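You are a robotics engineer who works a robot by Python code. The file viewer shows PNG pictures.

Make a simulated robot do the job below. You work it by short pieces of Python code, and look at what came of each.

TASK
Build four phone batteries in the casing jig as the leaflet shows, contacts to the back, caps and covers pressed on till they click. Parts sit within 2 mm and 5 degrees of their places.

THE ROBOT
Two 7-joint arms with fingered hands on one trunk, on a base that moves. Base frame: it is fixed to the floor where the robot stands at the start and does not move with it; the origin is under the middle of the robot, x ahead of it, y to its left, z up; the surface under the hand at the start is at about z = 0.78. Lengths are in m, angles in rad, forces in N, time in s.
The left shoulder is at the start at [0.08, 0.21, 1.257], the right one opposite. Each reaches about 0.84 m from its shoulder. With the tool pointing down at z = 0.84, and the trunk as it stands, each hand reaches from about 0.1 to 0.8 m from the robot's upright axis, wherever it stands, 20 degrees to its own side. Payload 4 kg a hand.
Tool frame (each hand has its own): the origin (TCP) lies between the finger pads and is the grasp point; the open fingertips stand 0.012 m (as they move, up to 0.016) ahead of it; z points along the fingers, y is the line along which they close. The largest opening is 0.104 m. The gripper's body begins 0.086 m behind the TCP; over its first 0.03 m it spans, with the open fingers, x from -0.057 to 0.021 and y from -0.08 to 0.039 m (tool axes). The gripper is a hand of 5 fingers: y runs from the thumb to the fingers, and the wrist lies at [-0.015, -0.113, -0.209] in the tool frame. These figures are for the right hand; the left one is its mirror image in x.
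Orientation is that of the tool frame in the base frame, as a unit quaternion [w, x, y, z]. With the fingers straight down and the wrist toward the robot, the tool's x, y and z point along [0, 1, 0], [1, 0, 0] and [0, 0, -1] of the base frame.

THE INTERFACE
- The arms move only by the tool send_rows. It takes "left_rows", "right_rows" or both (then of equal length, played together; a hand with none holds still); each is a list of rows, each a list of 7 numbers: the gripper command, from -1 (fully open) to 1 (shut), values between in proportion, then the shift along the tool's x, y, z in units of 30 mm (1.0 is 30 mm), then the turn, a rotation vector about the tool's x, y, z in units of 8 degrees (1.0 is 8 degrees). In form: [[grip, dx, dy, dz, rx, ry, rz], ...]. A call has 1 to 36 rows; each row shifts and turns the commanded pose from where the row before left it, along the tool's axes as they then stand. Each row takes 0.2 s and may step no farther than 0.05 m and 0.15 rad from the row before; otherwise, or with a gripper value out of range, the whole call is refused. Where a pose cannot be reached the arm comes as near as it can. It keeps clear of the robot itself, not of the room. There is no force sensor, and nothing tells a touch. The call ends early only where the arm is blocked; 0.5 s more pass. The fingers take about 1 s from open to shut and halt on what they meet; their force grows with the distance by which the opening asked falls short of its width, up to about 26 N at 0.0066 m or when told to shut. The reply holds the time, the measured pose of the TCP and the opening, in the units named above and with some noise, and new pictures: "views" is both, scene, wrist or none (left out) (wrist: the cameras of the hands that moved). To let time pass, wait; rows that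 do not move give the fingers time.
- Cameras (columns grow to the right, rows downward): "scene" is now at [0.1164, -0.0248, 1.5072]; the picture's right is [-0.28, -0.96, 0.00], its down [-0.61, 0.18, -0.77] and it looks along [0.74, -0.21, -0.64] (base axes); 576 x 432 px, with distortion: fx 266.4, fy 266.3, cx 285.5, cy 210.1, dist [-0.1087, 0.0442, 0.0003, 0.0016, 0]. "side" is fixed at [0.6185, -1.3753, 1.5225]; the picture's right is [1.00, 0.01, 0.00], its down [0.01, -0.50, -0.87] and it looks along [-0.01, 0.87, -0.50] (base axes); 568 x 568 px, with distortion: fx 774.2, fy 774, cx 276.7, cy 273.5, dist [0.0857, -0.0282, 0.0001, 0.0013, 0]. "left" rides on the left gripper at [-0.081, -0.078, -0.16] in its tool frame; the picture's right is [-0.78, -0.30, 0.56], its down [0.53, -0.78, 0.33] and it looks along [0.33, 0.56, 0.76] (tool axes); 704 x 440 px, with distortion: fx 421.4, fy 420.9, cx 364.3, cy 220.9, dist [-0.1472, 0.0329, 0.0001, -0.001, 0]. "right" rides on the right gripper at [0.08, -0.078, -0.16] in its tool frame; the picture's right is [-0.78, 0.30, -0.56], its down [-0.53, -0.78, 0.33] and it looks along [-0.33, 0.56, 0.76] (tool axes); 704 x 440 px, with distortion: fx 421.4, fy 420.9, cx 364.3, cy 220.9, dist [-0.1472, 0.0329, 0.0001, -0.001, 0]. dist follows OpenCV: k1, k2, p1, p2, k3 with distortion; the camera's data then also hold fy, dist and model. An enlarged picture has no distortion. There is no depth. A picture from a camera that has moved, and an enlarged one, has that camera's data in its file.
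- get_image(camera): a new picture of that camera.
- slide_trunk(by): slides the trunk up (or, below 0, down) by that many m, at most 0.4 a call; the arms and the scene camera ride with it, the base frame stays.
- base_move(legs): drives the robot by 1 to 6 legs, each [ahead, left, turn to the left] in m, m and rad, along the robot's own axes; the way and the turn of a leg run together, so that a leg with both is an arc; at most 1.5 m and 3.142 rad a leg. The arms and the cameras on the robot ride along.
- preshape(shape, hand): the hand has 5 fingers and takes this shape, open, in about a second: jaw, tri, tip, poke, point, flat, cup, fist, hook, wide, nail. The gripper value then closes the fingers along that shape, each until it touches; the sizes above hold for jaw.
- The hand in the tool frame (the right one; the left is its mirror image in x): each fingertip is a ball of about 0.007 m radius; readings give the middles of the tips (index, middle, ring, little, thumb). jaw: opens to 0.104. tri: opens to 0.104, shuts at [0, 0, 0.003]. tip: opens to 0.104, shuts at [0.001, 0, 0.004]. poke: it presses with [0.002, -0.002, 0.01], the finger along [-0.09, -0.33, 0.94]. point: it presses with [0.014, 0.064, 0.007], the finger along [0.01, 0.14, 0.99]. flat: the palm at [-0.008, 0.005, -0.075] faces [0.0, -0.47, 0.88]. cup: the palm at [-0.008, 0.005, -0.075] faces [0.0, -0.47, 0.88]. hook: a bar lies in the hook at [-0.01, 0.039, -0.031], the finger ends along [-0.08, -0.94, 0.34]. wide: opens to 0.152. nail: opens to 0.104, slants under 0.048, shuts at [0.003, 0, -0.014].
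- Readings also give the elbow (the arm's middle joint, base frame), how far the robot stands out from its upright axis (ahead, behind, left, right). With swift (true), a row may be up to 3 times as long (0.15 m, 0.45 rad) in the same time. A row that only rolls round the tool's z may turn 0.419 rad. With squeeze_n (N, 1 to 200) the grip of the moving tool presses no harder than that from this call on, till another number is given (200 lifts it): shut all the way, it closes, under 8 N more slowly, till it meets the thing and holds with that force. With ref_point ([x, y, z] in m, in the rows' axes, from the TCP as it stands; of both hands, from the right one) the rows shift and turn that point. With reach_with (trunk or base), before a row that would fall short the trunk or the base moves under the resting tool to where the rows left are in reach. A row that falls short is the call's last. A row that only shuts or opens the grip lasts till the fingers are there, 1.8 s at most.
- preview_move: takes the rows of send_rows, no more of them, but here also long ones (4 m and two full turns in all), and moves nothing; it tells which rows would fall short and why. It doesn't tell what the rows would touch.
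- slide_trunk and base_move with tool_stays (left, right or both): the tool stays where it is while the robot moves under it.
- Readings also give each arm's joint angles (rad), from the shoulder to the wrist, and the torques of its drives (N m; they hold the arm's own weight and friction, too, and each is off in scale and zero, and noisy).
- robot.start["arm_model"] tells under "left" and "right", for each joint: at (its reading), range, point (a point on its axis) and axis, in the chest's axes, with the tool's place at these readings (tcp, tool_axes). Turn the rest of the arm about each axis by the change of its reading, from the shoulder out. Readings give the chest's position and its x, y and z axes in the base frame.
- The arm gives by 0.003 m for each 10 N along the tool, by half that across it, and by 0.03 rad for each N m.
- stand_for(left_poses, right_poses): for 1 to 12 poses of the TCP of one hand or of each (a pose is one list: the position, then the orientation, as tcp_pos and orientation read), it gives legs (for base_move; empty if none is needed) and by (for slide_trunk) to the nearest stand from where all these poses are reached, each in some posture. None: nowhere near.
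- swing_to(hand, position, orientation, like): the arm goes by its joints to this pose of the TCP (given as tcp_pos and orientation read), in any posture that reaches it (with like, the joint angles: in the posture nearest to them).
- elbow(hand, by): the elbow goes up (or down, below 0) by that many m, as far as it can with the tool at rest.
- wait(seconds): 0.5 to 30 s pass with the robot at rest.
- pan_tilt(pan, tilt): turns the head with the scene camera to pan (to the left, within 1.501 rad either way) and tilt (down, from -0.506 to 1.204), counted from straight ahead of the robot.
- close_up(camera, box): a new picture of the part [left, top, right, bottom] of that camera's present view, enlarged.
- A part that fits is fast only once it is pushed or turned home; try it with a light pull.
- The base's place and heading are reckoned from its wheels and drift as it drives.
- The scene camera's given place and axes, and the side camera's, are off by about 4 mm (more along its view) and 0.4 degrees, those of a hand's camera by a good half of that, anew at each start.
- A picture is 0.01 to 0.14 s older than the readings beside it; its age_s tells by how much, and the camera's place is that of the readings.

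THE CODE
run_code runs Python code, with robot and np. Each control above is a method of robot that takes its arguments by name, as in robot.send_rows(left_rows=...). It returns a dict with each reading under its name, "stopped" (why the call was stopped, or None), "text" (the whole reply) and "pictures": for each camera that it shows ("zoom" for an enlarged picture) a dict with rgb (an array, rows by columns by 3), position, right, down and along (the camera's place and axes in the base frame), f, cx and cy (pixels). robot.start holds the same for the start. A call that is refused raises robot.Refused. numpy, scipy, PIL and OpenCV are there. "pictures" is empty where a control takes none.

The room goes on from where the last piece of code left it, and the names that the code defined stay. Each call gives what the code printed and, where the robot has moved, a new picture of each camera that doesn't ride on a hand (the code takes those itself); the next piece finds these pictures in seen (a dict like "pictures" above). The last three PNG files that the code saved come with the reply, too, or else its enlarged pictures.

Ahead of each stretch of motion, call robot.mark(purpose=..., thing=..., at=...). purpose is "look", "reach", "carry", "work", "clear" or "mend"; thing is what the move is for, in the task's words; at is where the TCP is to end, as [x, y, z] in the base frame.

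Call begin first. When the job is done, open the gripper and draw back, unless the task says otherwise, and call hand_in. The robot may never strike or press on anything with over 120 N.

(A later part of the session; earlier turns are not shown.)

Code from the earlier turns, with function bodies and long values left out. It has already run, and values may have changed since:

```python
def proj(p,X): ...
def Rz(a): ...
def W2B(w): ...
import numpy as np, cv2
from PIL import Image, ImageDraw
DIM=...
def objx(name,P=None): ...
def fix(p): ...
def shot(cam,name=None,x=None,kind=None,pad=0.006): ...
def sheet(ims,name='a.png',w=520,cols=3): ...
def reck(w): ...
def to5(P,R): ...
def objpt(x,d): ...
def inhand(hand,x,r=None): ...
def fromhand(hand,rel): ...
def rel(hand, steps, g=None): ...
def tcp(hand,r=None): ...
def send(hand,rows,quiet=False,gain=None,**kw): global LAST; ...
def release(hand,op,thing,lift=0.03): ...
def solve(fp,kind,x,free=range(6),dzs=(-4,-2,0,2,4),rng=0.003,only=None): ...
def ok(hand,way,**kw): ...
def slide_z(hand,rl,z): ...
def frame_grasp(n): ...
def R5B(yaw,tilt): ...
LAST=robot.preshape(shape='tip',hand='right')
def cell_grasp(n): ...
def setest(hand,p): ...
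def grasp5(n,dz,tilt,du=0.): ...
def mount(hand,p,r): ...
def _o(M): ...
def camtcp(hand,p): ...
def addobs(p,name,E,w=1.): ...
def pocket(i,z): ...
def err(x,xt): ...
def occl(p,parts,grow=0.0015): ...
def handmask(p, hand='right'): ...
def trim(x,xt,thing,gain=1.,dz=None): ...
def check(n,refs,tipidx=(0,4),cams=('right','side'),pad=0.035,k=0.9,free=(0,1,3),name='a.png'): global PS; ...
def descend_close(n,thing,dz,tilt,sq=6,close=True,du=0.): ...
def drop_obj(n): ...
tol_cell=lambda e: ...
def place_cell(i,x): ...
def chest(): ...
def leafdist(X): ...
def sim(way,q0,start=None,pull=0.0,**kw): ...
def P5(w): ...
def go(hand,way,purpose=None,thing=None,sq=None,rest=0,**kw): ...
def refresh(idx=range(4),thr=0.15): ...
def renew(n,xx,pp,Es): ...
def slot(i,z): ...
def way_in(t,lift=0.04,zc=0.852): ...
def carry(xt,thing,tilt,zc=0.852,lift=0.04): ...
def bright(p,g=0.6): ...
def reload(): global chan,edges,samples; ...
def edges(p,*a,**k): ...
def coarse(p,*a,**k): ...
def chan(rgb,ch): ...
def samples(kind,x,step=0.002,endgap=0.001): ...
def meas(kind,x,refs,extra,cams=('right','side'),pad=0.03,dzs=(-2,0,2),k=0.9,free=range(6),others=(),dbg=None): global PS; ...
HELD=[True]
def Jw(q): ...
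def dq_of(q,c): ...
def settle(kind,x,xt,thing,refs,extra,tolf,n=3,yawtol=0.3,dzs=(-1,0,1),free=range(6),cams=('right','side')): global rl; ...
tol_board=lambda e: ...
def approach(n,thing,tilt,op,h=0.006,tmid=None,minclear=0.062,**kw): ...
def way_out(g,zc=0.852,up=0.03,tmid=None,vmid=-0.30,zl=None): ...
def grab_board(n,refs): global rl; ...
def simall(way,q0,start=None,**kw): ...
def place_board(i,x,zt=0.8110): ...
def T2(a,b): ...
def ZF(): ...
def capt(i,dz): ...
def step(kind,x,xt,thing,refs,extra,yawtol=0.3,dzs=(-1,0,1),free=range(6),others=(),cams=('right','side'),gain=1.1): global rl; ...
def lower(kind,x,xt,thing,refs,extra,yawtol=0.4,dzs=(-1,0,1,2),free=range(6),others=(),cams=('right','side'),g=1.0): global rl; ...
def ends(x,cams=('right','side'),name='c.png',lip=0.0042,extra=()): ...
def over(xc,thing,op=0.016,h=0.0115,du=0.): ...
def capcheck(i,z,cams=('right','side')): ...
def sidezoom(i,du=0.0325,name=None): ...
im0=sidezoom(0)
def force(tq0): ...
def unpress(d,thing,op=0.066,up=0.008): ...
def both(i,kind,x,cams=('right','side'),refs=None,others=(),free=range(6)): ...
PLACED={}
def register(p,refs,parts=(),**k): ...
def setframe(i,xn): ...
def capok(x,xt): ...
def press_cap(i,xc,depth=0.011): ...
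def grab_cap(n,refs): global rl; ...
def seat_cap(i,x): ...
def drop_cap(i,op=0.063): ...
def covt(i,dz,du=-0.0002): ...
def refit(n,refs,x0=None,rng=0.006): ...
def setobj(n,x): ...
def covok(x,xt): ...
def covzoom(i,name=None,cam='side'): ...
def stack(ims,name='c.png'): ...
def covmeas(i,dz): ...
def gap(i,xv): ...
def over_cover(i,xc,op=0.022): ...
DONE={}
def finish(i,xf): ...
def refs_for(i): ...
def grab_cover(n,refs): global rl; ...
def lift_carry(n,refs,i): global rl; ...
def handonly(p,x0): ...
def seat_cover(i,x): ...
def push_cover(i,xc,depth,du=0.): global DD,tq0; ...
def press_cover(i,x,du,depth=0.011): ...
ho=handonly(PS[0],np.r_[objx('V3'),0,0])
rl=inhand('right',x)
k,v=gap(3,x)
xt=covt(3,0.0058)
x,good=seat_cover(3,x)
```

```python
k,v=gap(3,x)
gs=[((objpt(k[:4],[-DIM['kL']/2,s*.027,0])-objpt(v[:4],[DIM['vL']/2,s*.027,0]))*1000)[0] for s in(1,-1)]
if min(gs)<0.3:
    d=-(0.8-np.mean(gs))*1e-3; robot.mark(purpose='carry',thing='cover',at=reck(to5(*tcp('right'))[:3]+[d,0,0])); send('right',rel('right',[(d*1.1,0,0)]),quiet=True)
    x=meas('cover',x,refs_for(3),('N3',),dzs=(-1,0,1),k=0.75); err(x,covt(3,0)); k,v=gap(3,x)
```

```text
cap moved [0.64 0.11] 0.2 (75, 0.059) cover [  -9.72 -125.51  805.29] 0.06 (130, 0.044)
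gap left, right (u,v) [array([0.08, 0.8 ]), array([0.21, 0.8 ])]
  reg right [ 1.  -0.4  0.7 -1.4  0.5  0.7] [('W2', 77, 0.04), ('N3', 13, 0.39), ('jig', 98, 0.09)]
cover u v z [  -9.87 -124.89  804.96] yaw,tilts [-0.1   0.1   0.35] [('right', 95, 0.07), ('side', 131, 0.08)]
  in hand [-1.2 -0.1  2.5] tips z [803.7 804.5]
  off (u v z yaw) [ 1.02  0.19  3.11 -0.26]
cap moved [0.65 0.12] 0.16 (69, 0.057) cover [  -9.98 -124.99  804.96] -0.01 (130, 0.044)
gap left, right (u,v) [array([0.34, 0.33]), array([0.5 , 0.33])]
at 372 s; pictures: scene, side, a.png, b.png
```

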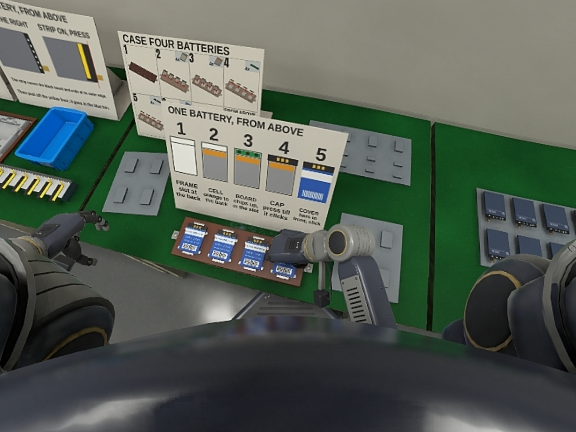

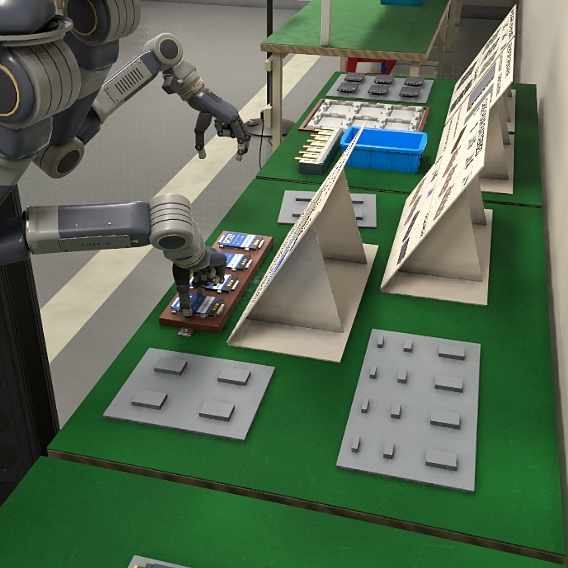

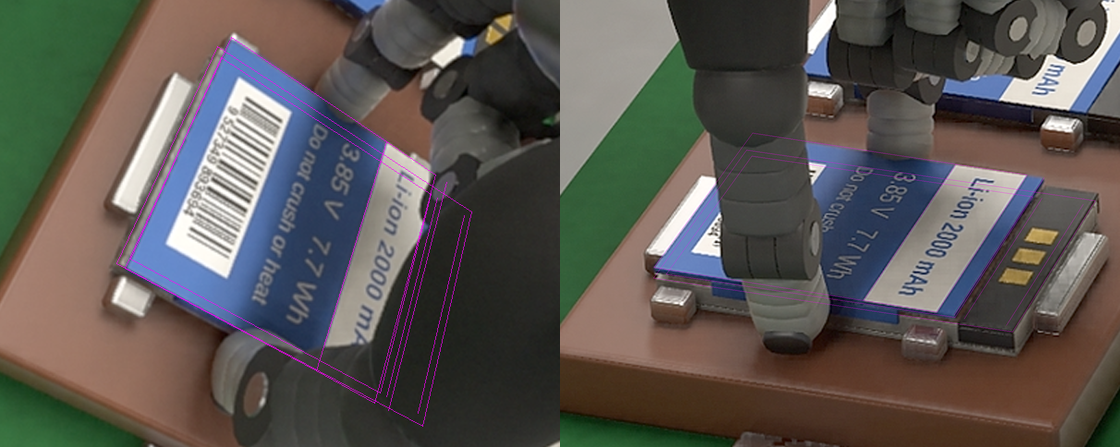

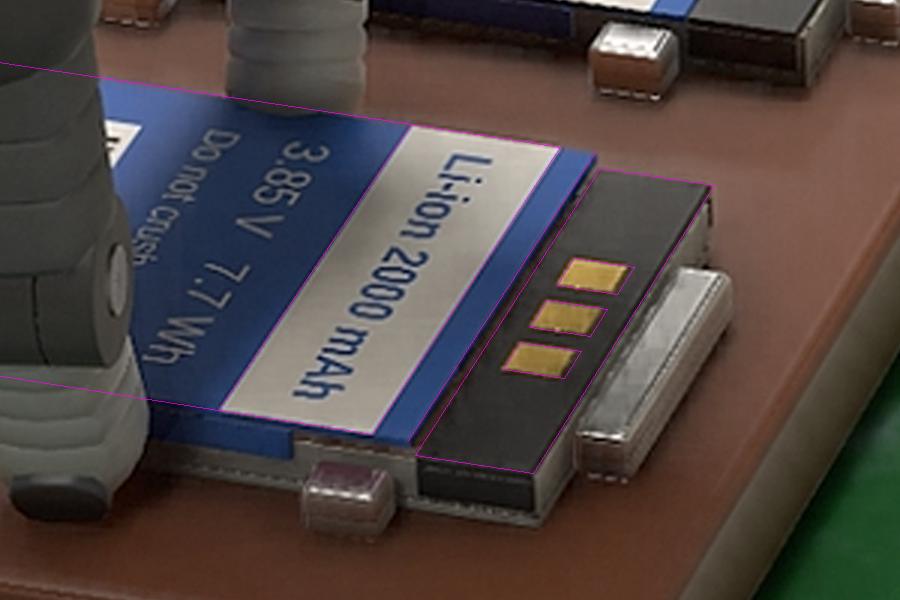

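```python
release('right',0.064,'cover',lift=0.0); HELD[0]=False
x=covmeas(3,0.0024); k,v=gap(3,x)
if 0.0019<x[2]-ZF()<0.003 and np.abs(np.degrees(x[4:])).max()<0.9:
    xf,good=press_cover(3,x,-0.0007,depth=0.0105); print(good)
```

```text
right 1 rows t=373.5 [ -12.09 -125.3   807.8    90.24    0.16   -0.07] dev [-2.5 -1.1  0.8] [-0.   0.1 -0.1] open 0.0649 elb [-0.27 -0.36  1.  ] q [ 0.37 -0.49 -0.62  1.98  0.33 -1.31 -1.23]
  reg right [ 0.9 -0.7  1.2 -0.6 -0.9 -0.8] [('W2', 73, 0.04), ('jig', 87, 0.08)]
cover u v z [ -10.54 -125.28  804.34] yaw,tilts [-0.11  0.13 -0.01] [('right', 107, 0.03), ('side', 132, 0.06)]
  in hand [-1.9 -0.2  3.4] tips z [804.2 804.6]
  off (u v z yaw) [ 0.36 -0.19  2.49 -0.28]
cap moved [0.66 0.09] 0.19 (65, 0.048) cover [ -10.69 -125.27  804.34] -0.13 (132, 0.041)
gap left, right (u,v) [array([0.99, 0.64]), array([1.29, 0.64])]
  reg right [ 0.9 -0.1  0.3 -1.4 -0.  -0.3] [('W2', 90, 0.03), ('jig', 95, 0.07)]
cover u v z [ -10.5  -125.22  804.31] yaw,tilts [-0.23  0.29 -0.16] [('right', 117, 0.07), ('side', 146, 0.07)]
  in hand [ 0.1 -0.7 15.6] tips z [815.8 817.2]
  off (u v z yaw) [ 0.39 -0.14  2.47 -0.4 ]
  tips in cover frame [[0.1, 20.6, 11.5], [0.3, -21.1, 12.9]]
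  force [  1.1   2.3 -23.9]
  reg right [ 0.  -0.6  0.9 -1.2 -1.5  0.2] [('W2', 87, 0.03), ('jig', 84, 0.07)]
cover u v z [ -10.28 -125.26  803.  ] yaw,tilts [-0.2   0.35 -0.26] [('right', 110, 0.08), ('side', 139, 0.05)]
  in hand [-0.3 -1.5 11.1] tips z [810.5 812.1]
  off (u v z yaw) [ 0.61 -0.17  1.15 -0.36]
right 3 rows t=377.6 [ -10.56 -124.63  833.31   90.24   -0.02   -0.14] dev [  0.1  -2.2 -10.7] [ 0.2 -0.1 -0. ] open 0.068 elb [-0.26 -0.36  1.  ] q [ 0.36 -0.47 -0.64  2.03  0.32 -1.37 -1.17]
  reg right [ 1.5 -0.3  1.2 -0.5  0.8 -0.6] [('W2', 80, 0.03), ('jig', 97, 0.06)]
cover u v z [ -10.33 -124.96  803.14] yaw,tilts [-0.09  0.09 -0.33] [('right', 143, 0.05), ('side', 141, 0.05)]
  in hand [ 0.4 -0.7 23.4] tips z [822.6 823.2]
  off (u v z yaw) [ 0.56  0.13  1.29 -0.26]
cap moved [-0.07  0.08] 0.35 (78, 0.084) cover [ -10.28 -125.18  803.14] -0.14 (140, 0.047)
gap left, right (u,v) [array([-0.23,  0.53]), array([0.24, 0.53])]
True
at 378 s; pictures: scene, side, a.png, b.png, c.png
```

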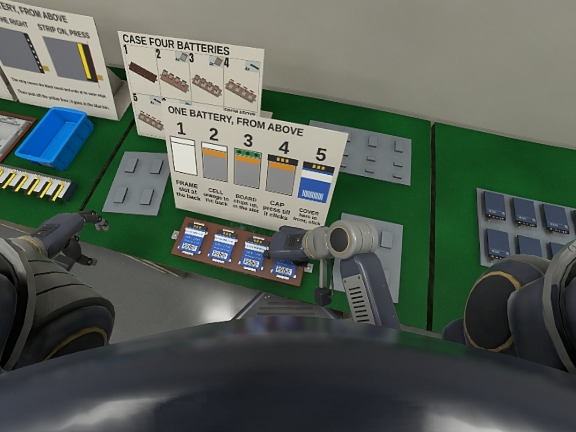

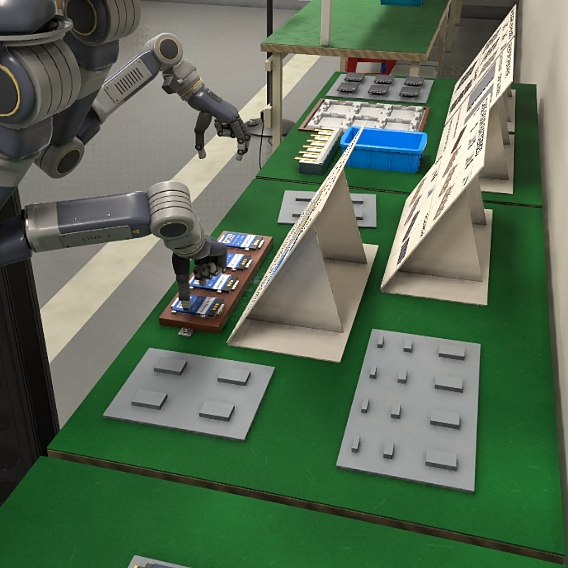

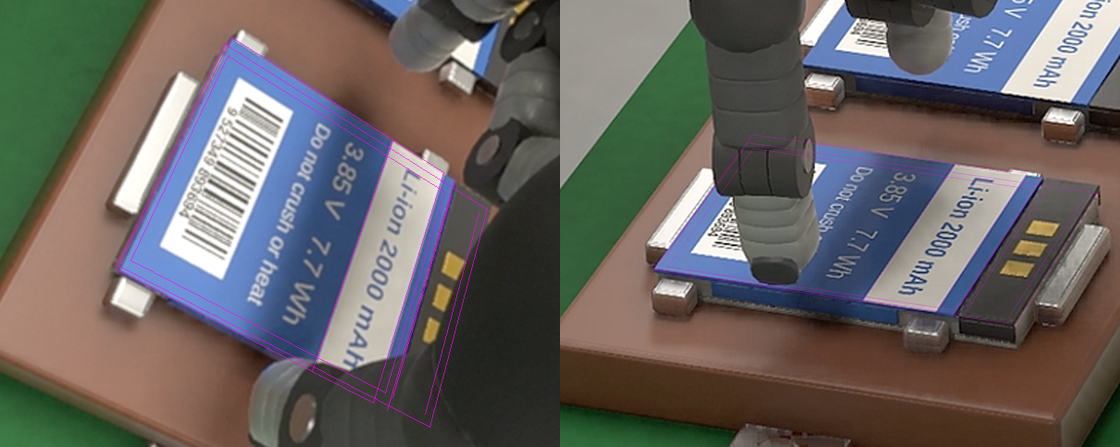

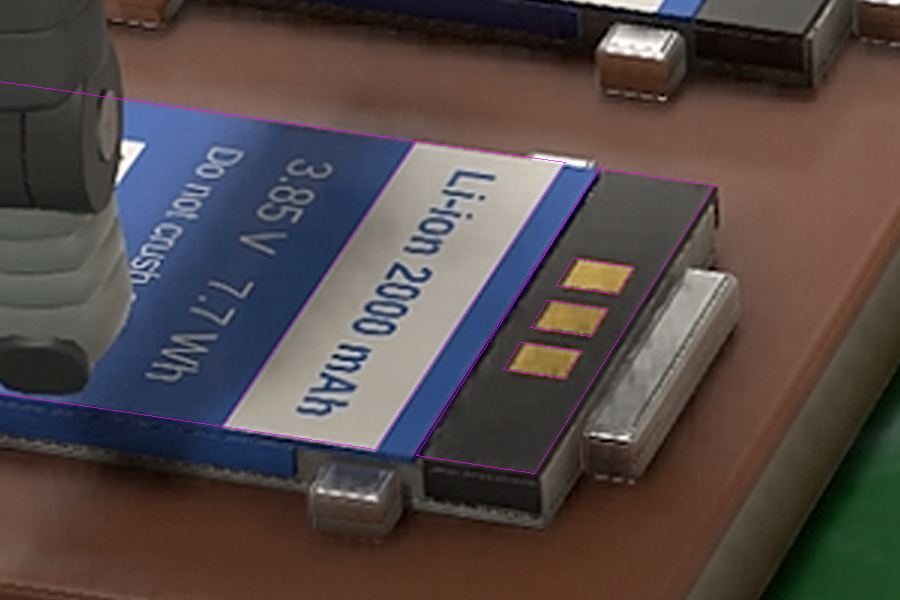

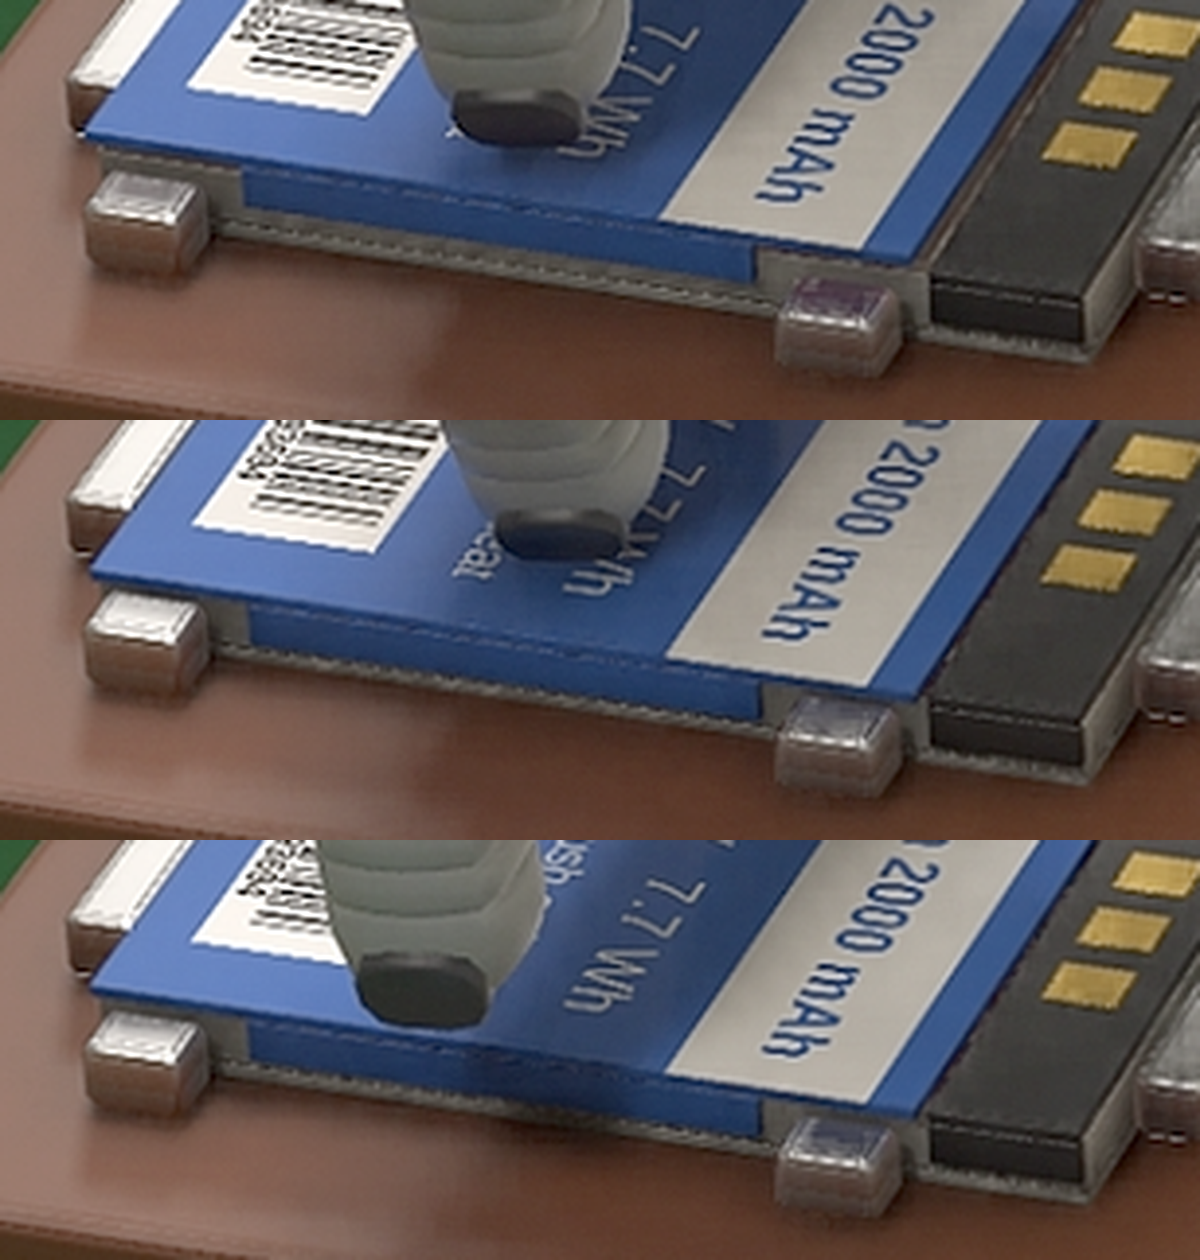

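```python
finish(3,xf); w=to5(*tcp('right'))
way=[(w[0],w[1]-0.02,0.865,90,0),(0.03,-0.30,0.90,90,0)]
r_=ok('right',way,rad=0.04,acc=0.3); print(r_,sim(way,LAST['right_joint angles']))
if 'every' in r_[1]: go('right',way,'clear','cover',grip=-1.0,rad=0.04,acc=0.3,rest=1)
```

```text
[-0.0103 -0.125   0.8031 -0.0016]
(8, 'every row is in reach') (array([ 0.38, -0.27,  0.1 ,  2.24,  0.74, -2.  , -1.49]), array([-0.22, -0.35,  0.97]), np.float64(0.193))
right 9 rows t=379.8 [  30.36 -299.63  901.19   90.12    0.06    0.04] dev [0.5 0.5 1.7] [ 0.1  0.2 -0.4] open 0.093 elb [-0.21 -0.36  0.97] q [ 0.26 -0.28  0.21  2.25  0.77 -2.02 -1.46]
at 380 s; pictures: scene, side
```

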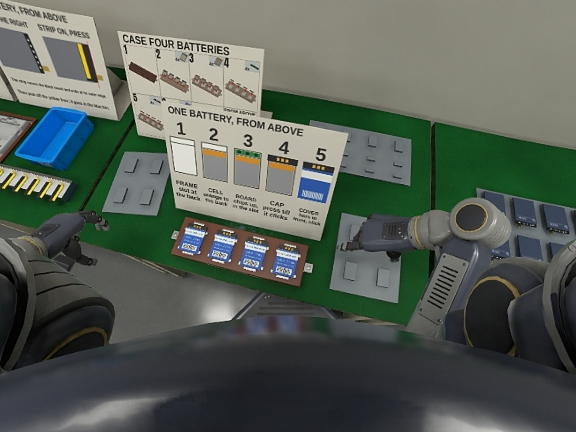

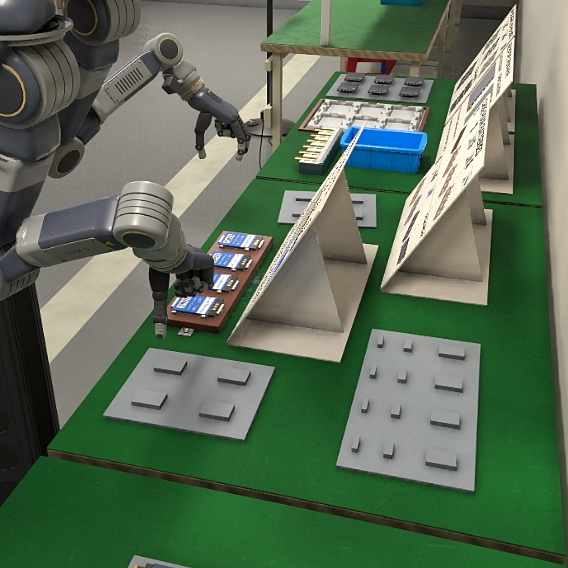

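```python
ims=[]; J=objx('jig'); keepP=dict(PLACED); PLACED.clear()
for i in range(4):
    xn=np.r_[objx('N%d'%i),0,0]; ps=[shot('scene',x=xn,kind='frame',pad=0.008),shot('side',x=xn,kind='frame',pad=0.004)]
    register(ps[0],('jig',),[('cover',DONE[i]),keepP['cap%d'%i]],rng=0.002); fp=[fix(p) for p in ps]; c=objpt(J,[0,(1.5-i)*DIM['pitch'],0]); res=[]
    for kind,x0 in (('cover',DONE[i]),('cap',keepP['cap%d'%i][1])):
        y,Es=solve(fp,kind,x0,range(6) if kind=='cover' else (0,1,2,3,4),(0,),0.001); res.append((kind,y))
        print(i,kind,'from nest centre u,v',(((y[:3]-c)@Rz(J[3]))[:2]*1000).round(1),'over rim',round((y[2]-ZF())*1000,2),'yaw,tilts',np.degrees(y[3:]-[J[3],0,0]).round(1),[len(E) for E in Es])
    p=fp[0]; im=Image.fromarray(p['rgb']).resize((p['rgb'].shape[1]*3,p['rgb'].shape[0]*3),Image.LANCZOS); m=proj(p,W2B(xn[None,:3]))[0]*3; ims.append(im.crop((m[0]-340,m[1]-340,m[0]+340,m[1]+340)))
sheet(ims,'a.png',w=520)
r=robot.close_up(camera='side',box=[150,220,290,345]); Image.fromarray(r['pictures']['zoom']['rgb']).save('b.png')
r=robot.close_up(camera='scene',box=[150,90,360,295]); Image.fromarray(r['pictures']['zoom']['rgb']).save('c.png')
```

```text
reg scene [-0.1 -0.   0.1 -0.  -0.3 -0.1] [('jig', 125, 0.08)]
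0 cover from nest centre u,v [-6.8  0.6] over rim 1.4 yaw,tilts [ 0.   0.1 -0.3] [158, 158]
0 cap from nest centre u,v [31.8  0.4] over rim 1.86 yaw,tilts [ 0.3  0.7 -1. ] [77, 64]
  reg scene [-0.1  0.   0.  -0.2 -0.3  0. ] [('jig', 203, 0.08)]
1 cover from nest centre u,v [-6.1  0.4] over rim 1.28 yaw,tilts [-0.4  0.1 -0.1] [158, 135]
1 cap from nest centre u,v [32.3  0.2] over rim 1.45 yaw,tilts [ 0.2 -0.1  1.1] [77, 78]
  reg scene [-0.1  0.  -0.  -0.1 -0.3 -0. ] [('jig', 206, 0.07)]
2 cover from nest centre u,v [-6.6  0.4] over rim 1.36 yaw,tilts [-0.1  0.1 -0.1] [158, 98]
2 cap from nest centre u,v [32.   0.3] over rim 1.48 yaw,tilts [-1.1  0.5  0.9] [77, 77]
  reg scene [-0.1  0.  -0.  -0.1 -0.2  0.2] [('jig', 125, 0.06)]
3 cover from nest centre u,v [-6.   0.5] over rim 1.36 yaw,tilts [-0.1 -0.  -0.2] [158, 141]
3 cap from nest centre u,v [32.5  0.4] over rim 1.58 yaw,tilts [ 0.2 -0.   1.2] [76, 78]
at 395 s; pictures: a.png, b.png, c.png
```

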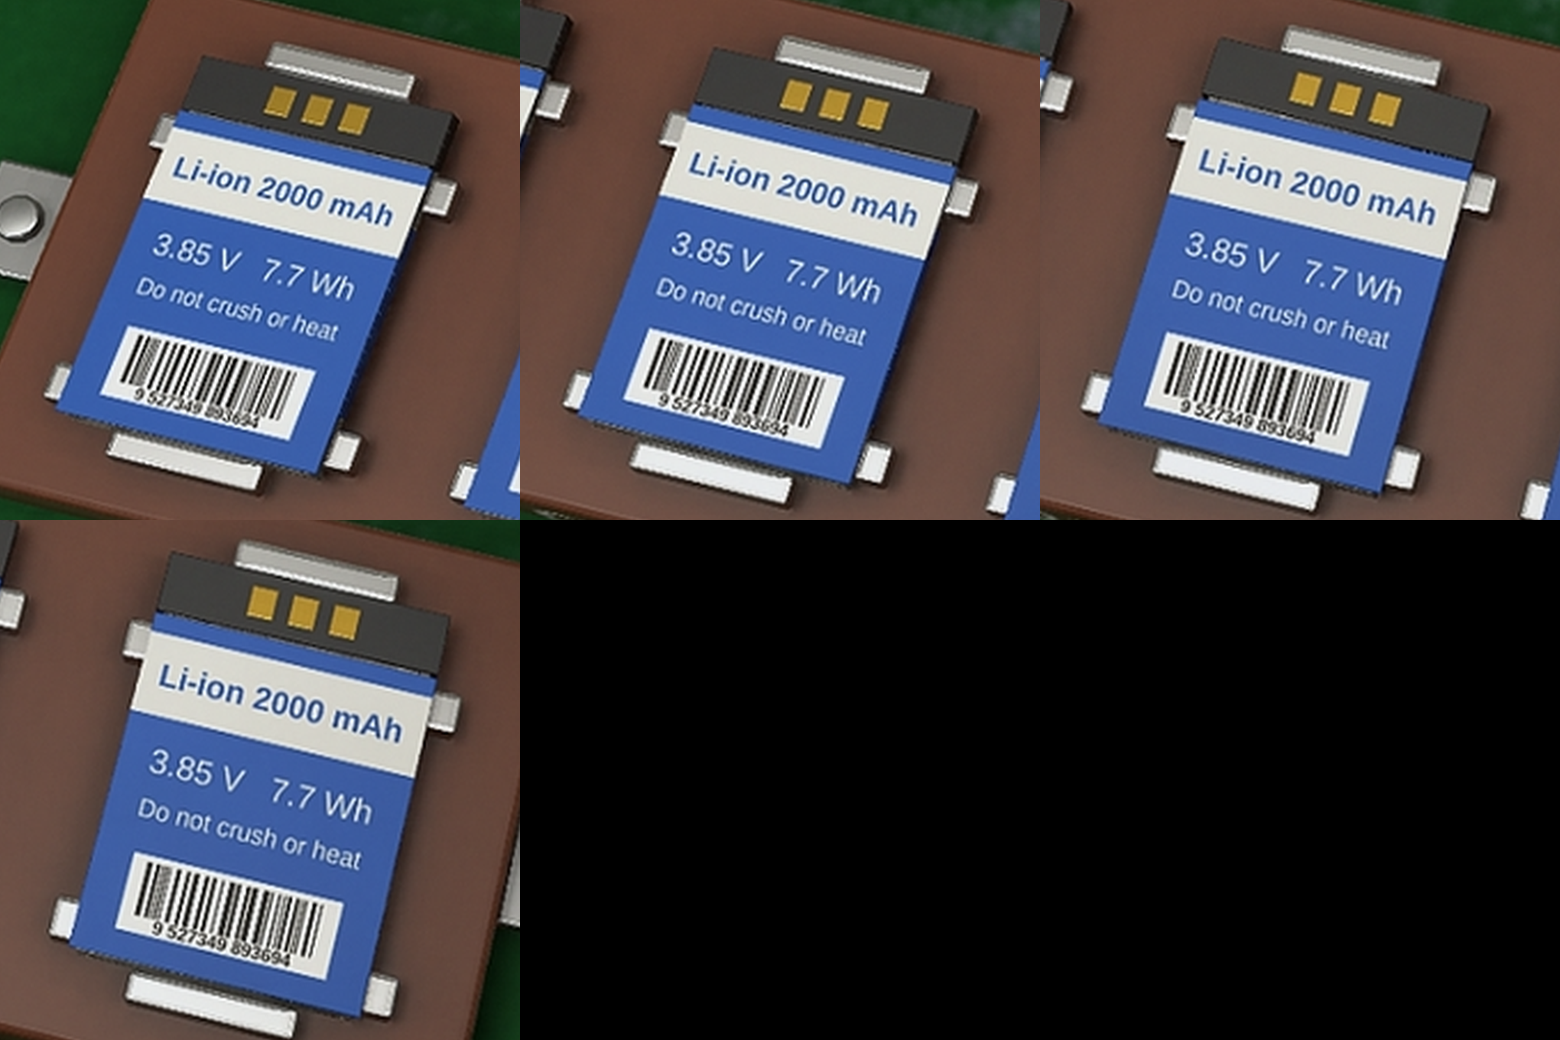

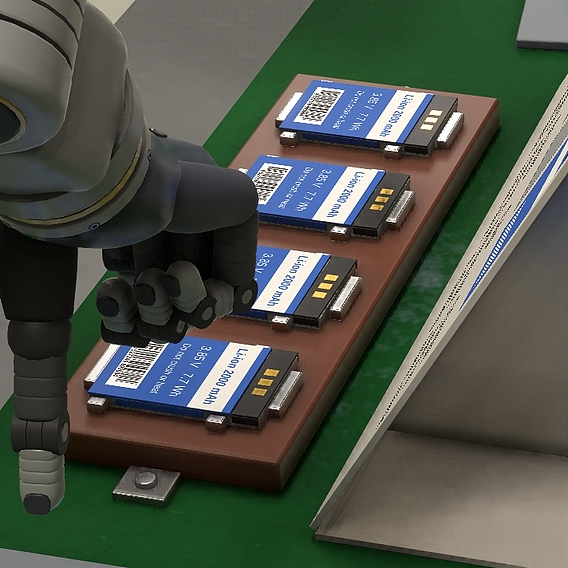

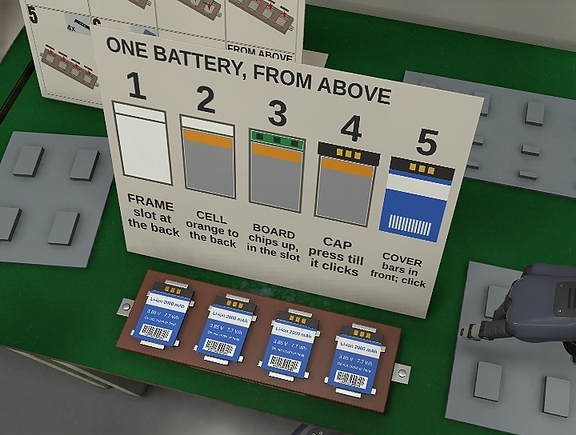

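```python
sheet([im0]+[sidezoom(i) for i in range(4)],'c.png',w=560)
```

```text
at 400 s; pictures: c.png
```

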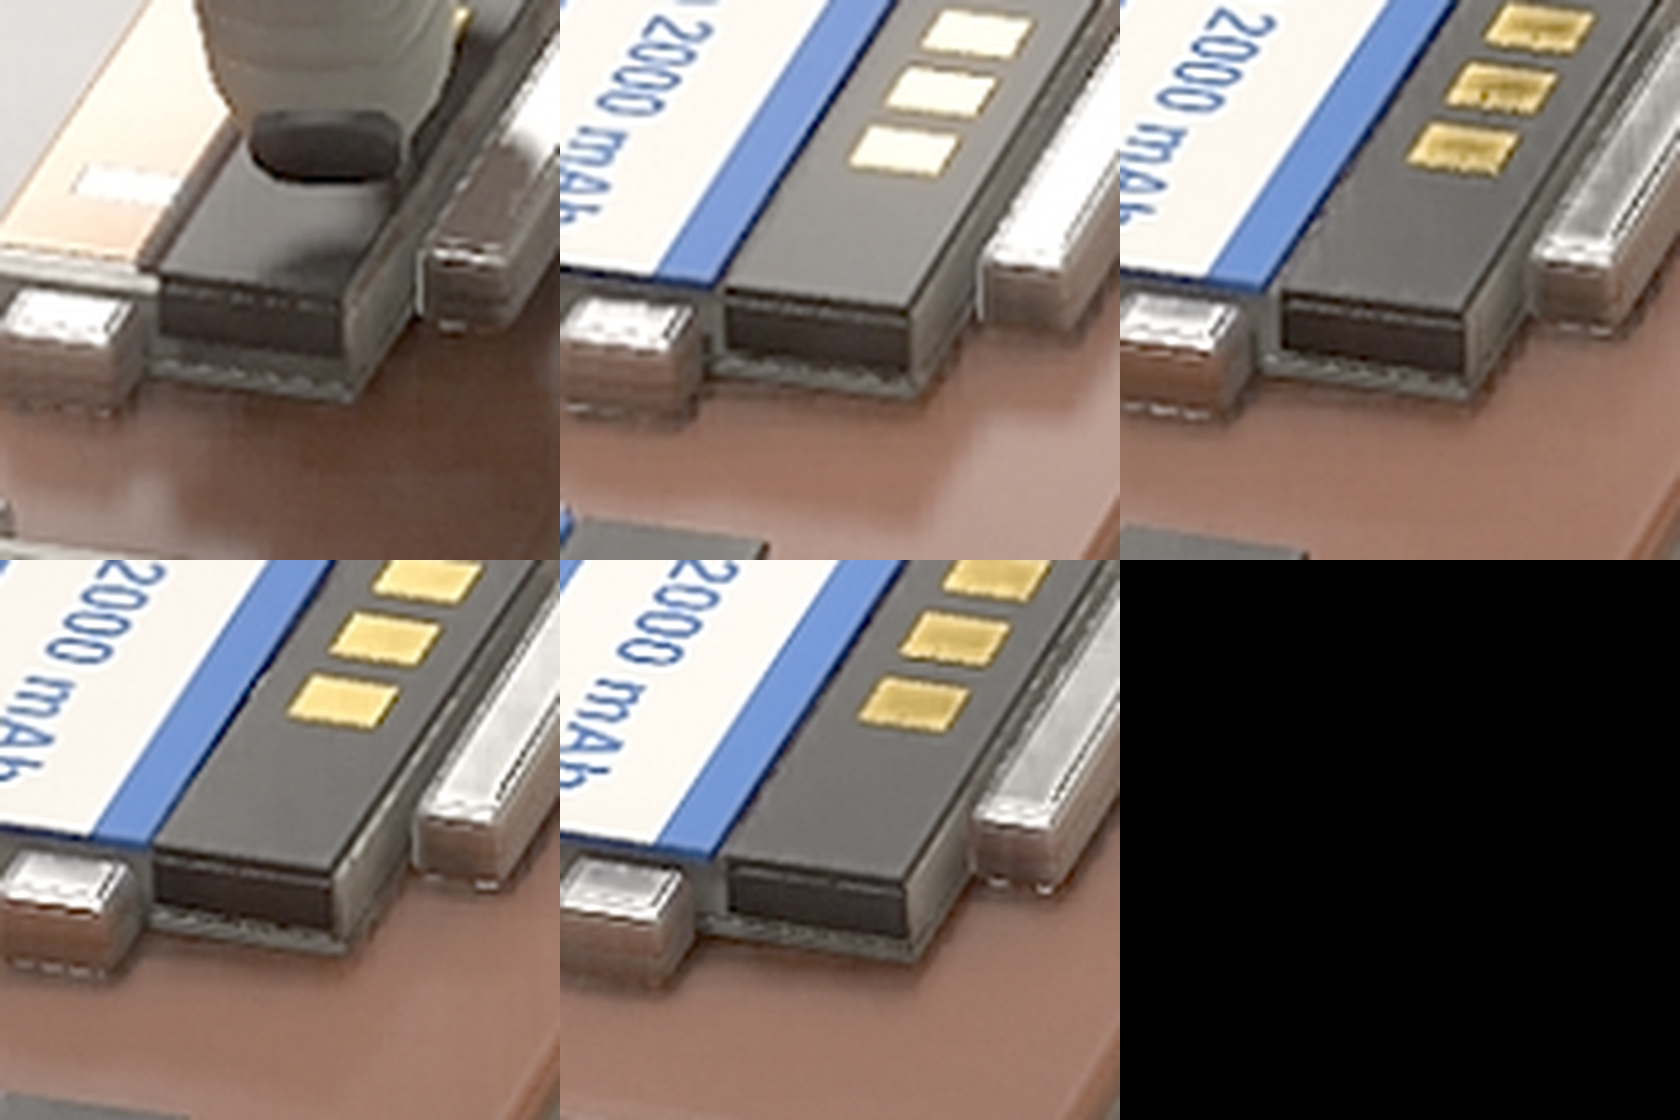

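Request:
hand_in()

```text
Handed in.
```

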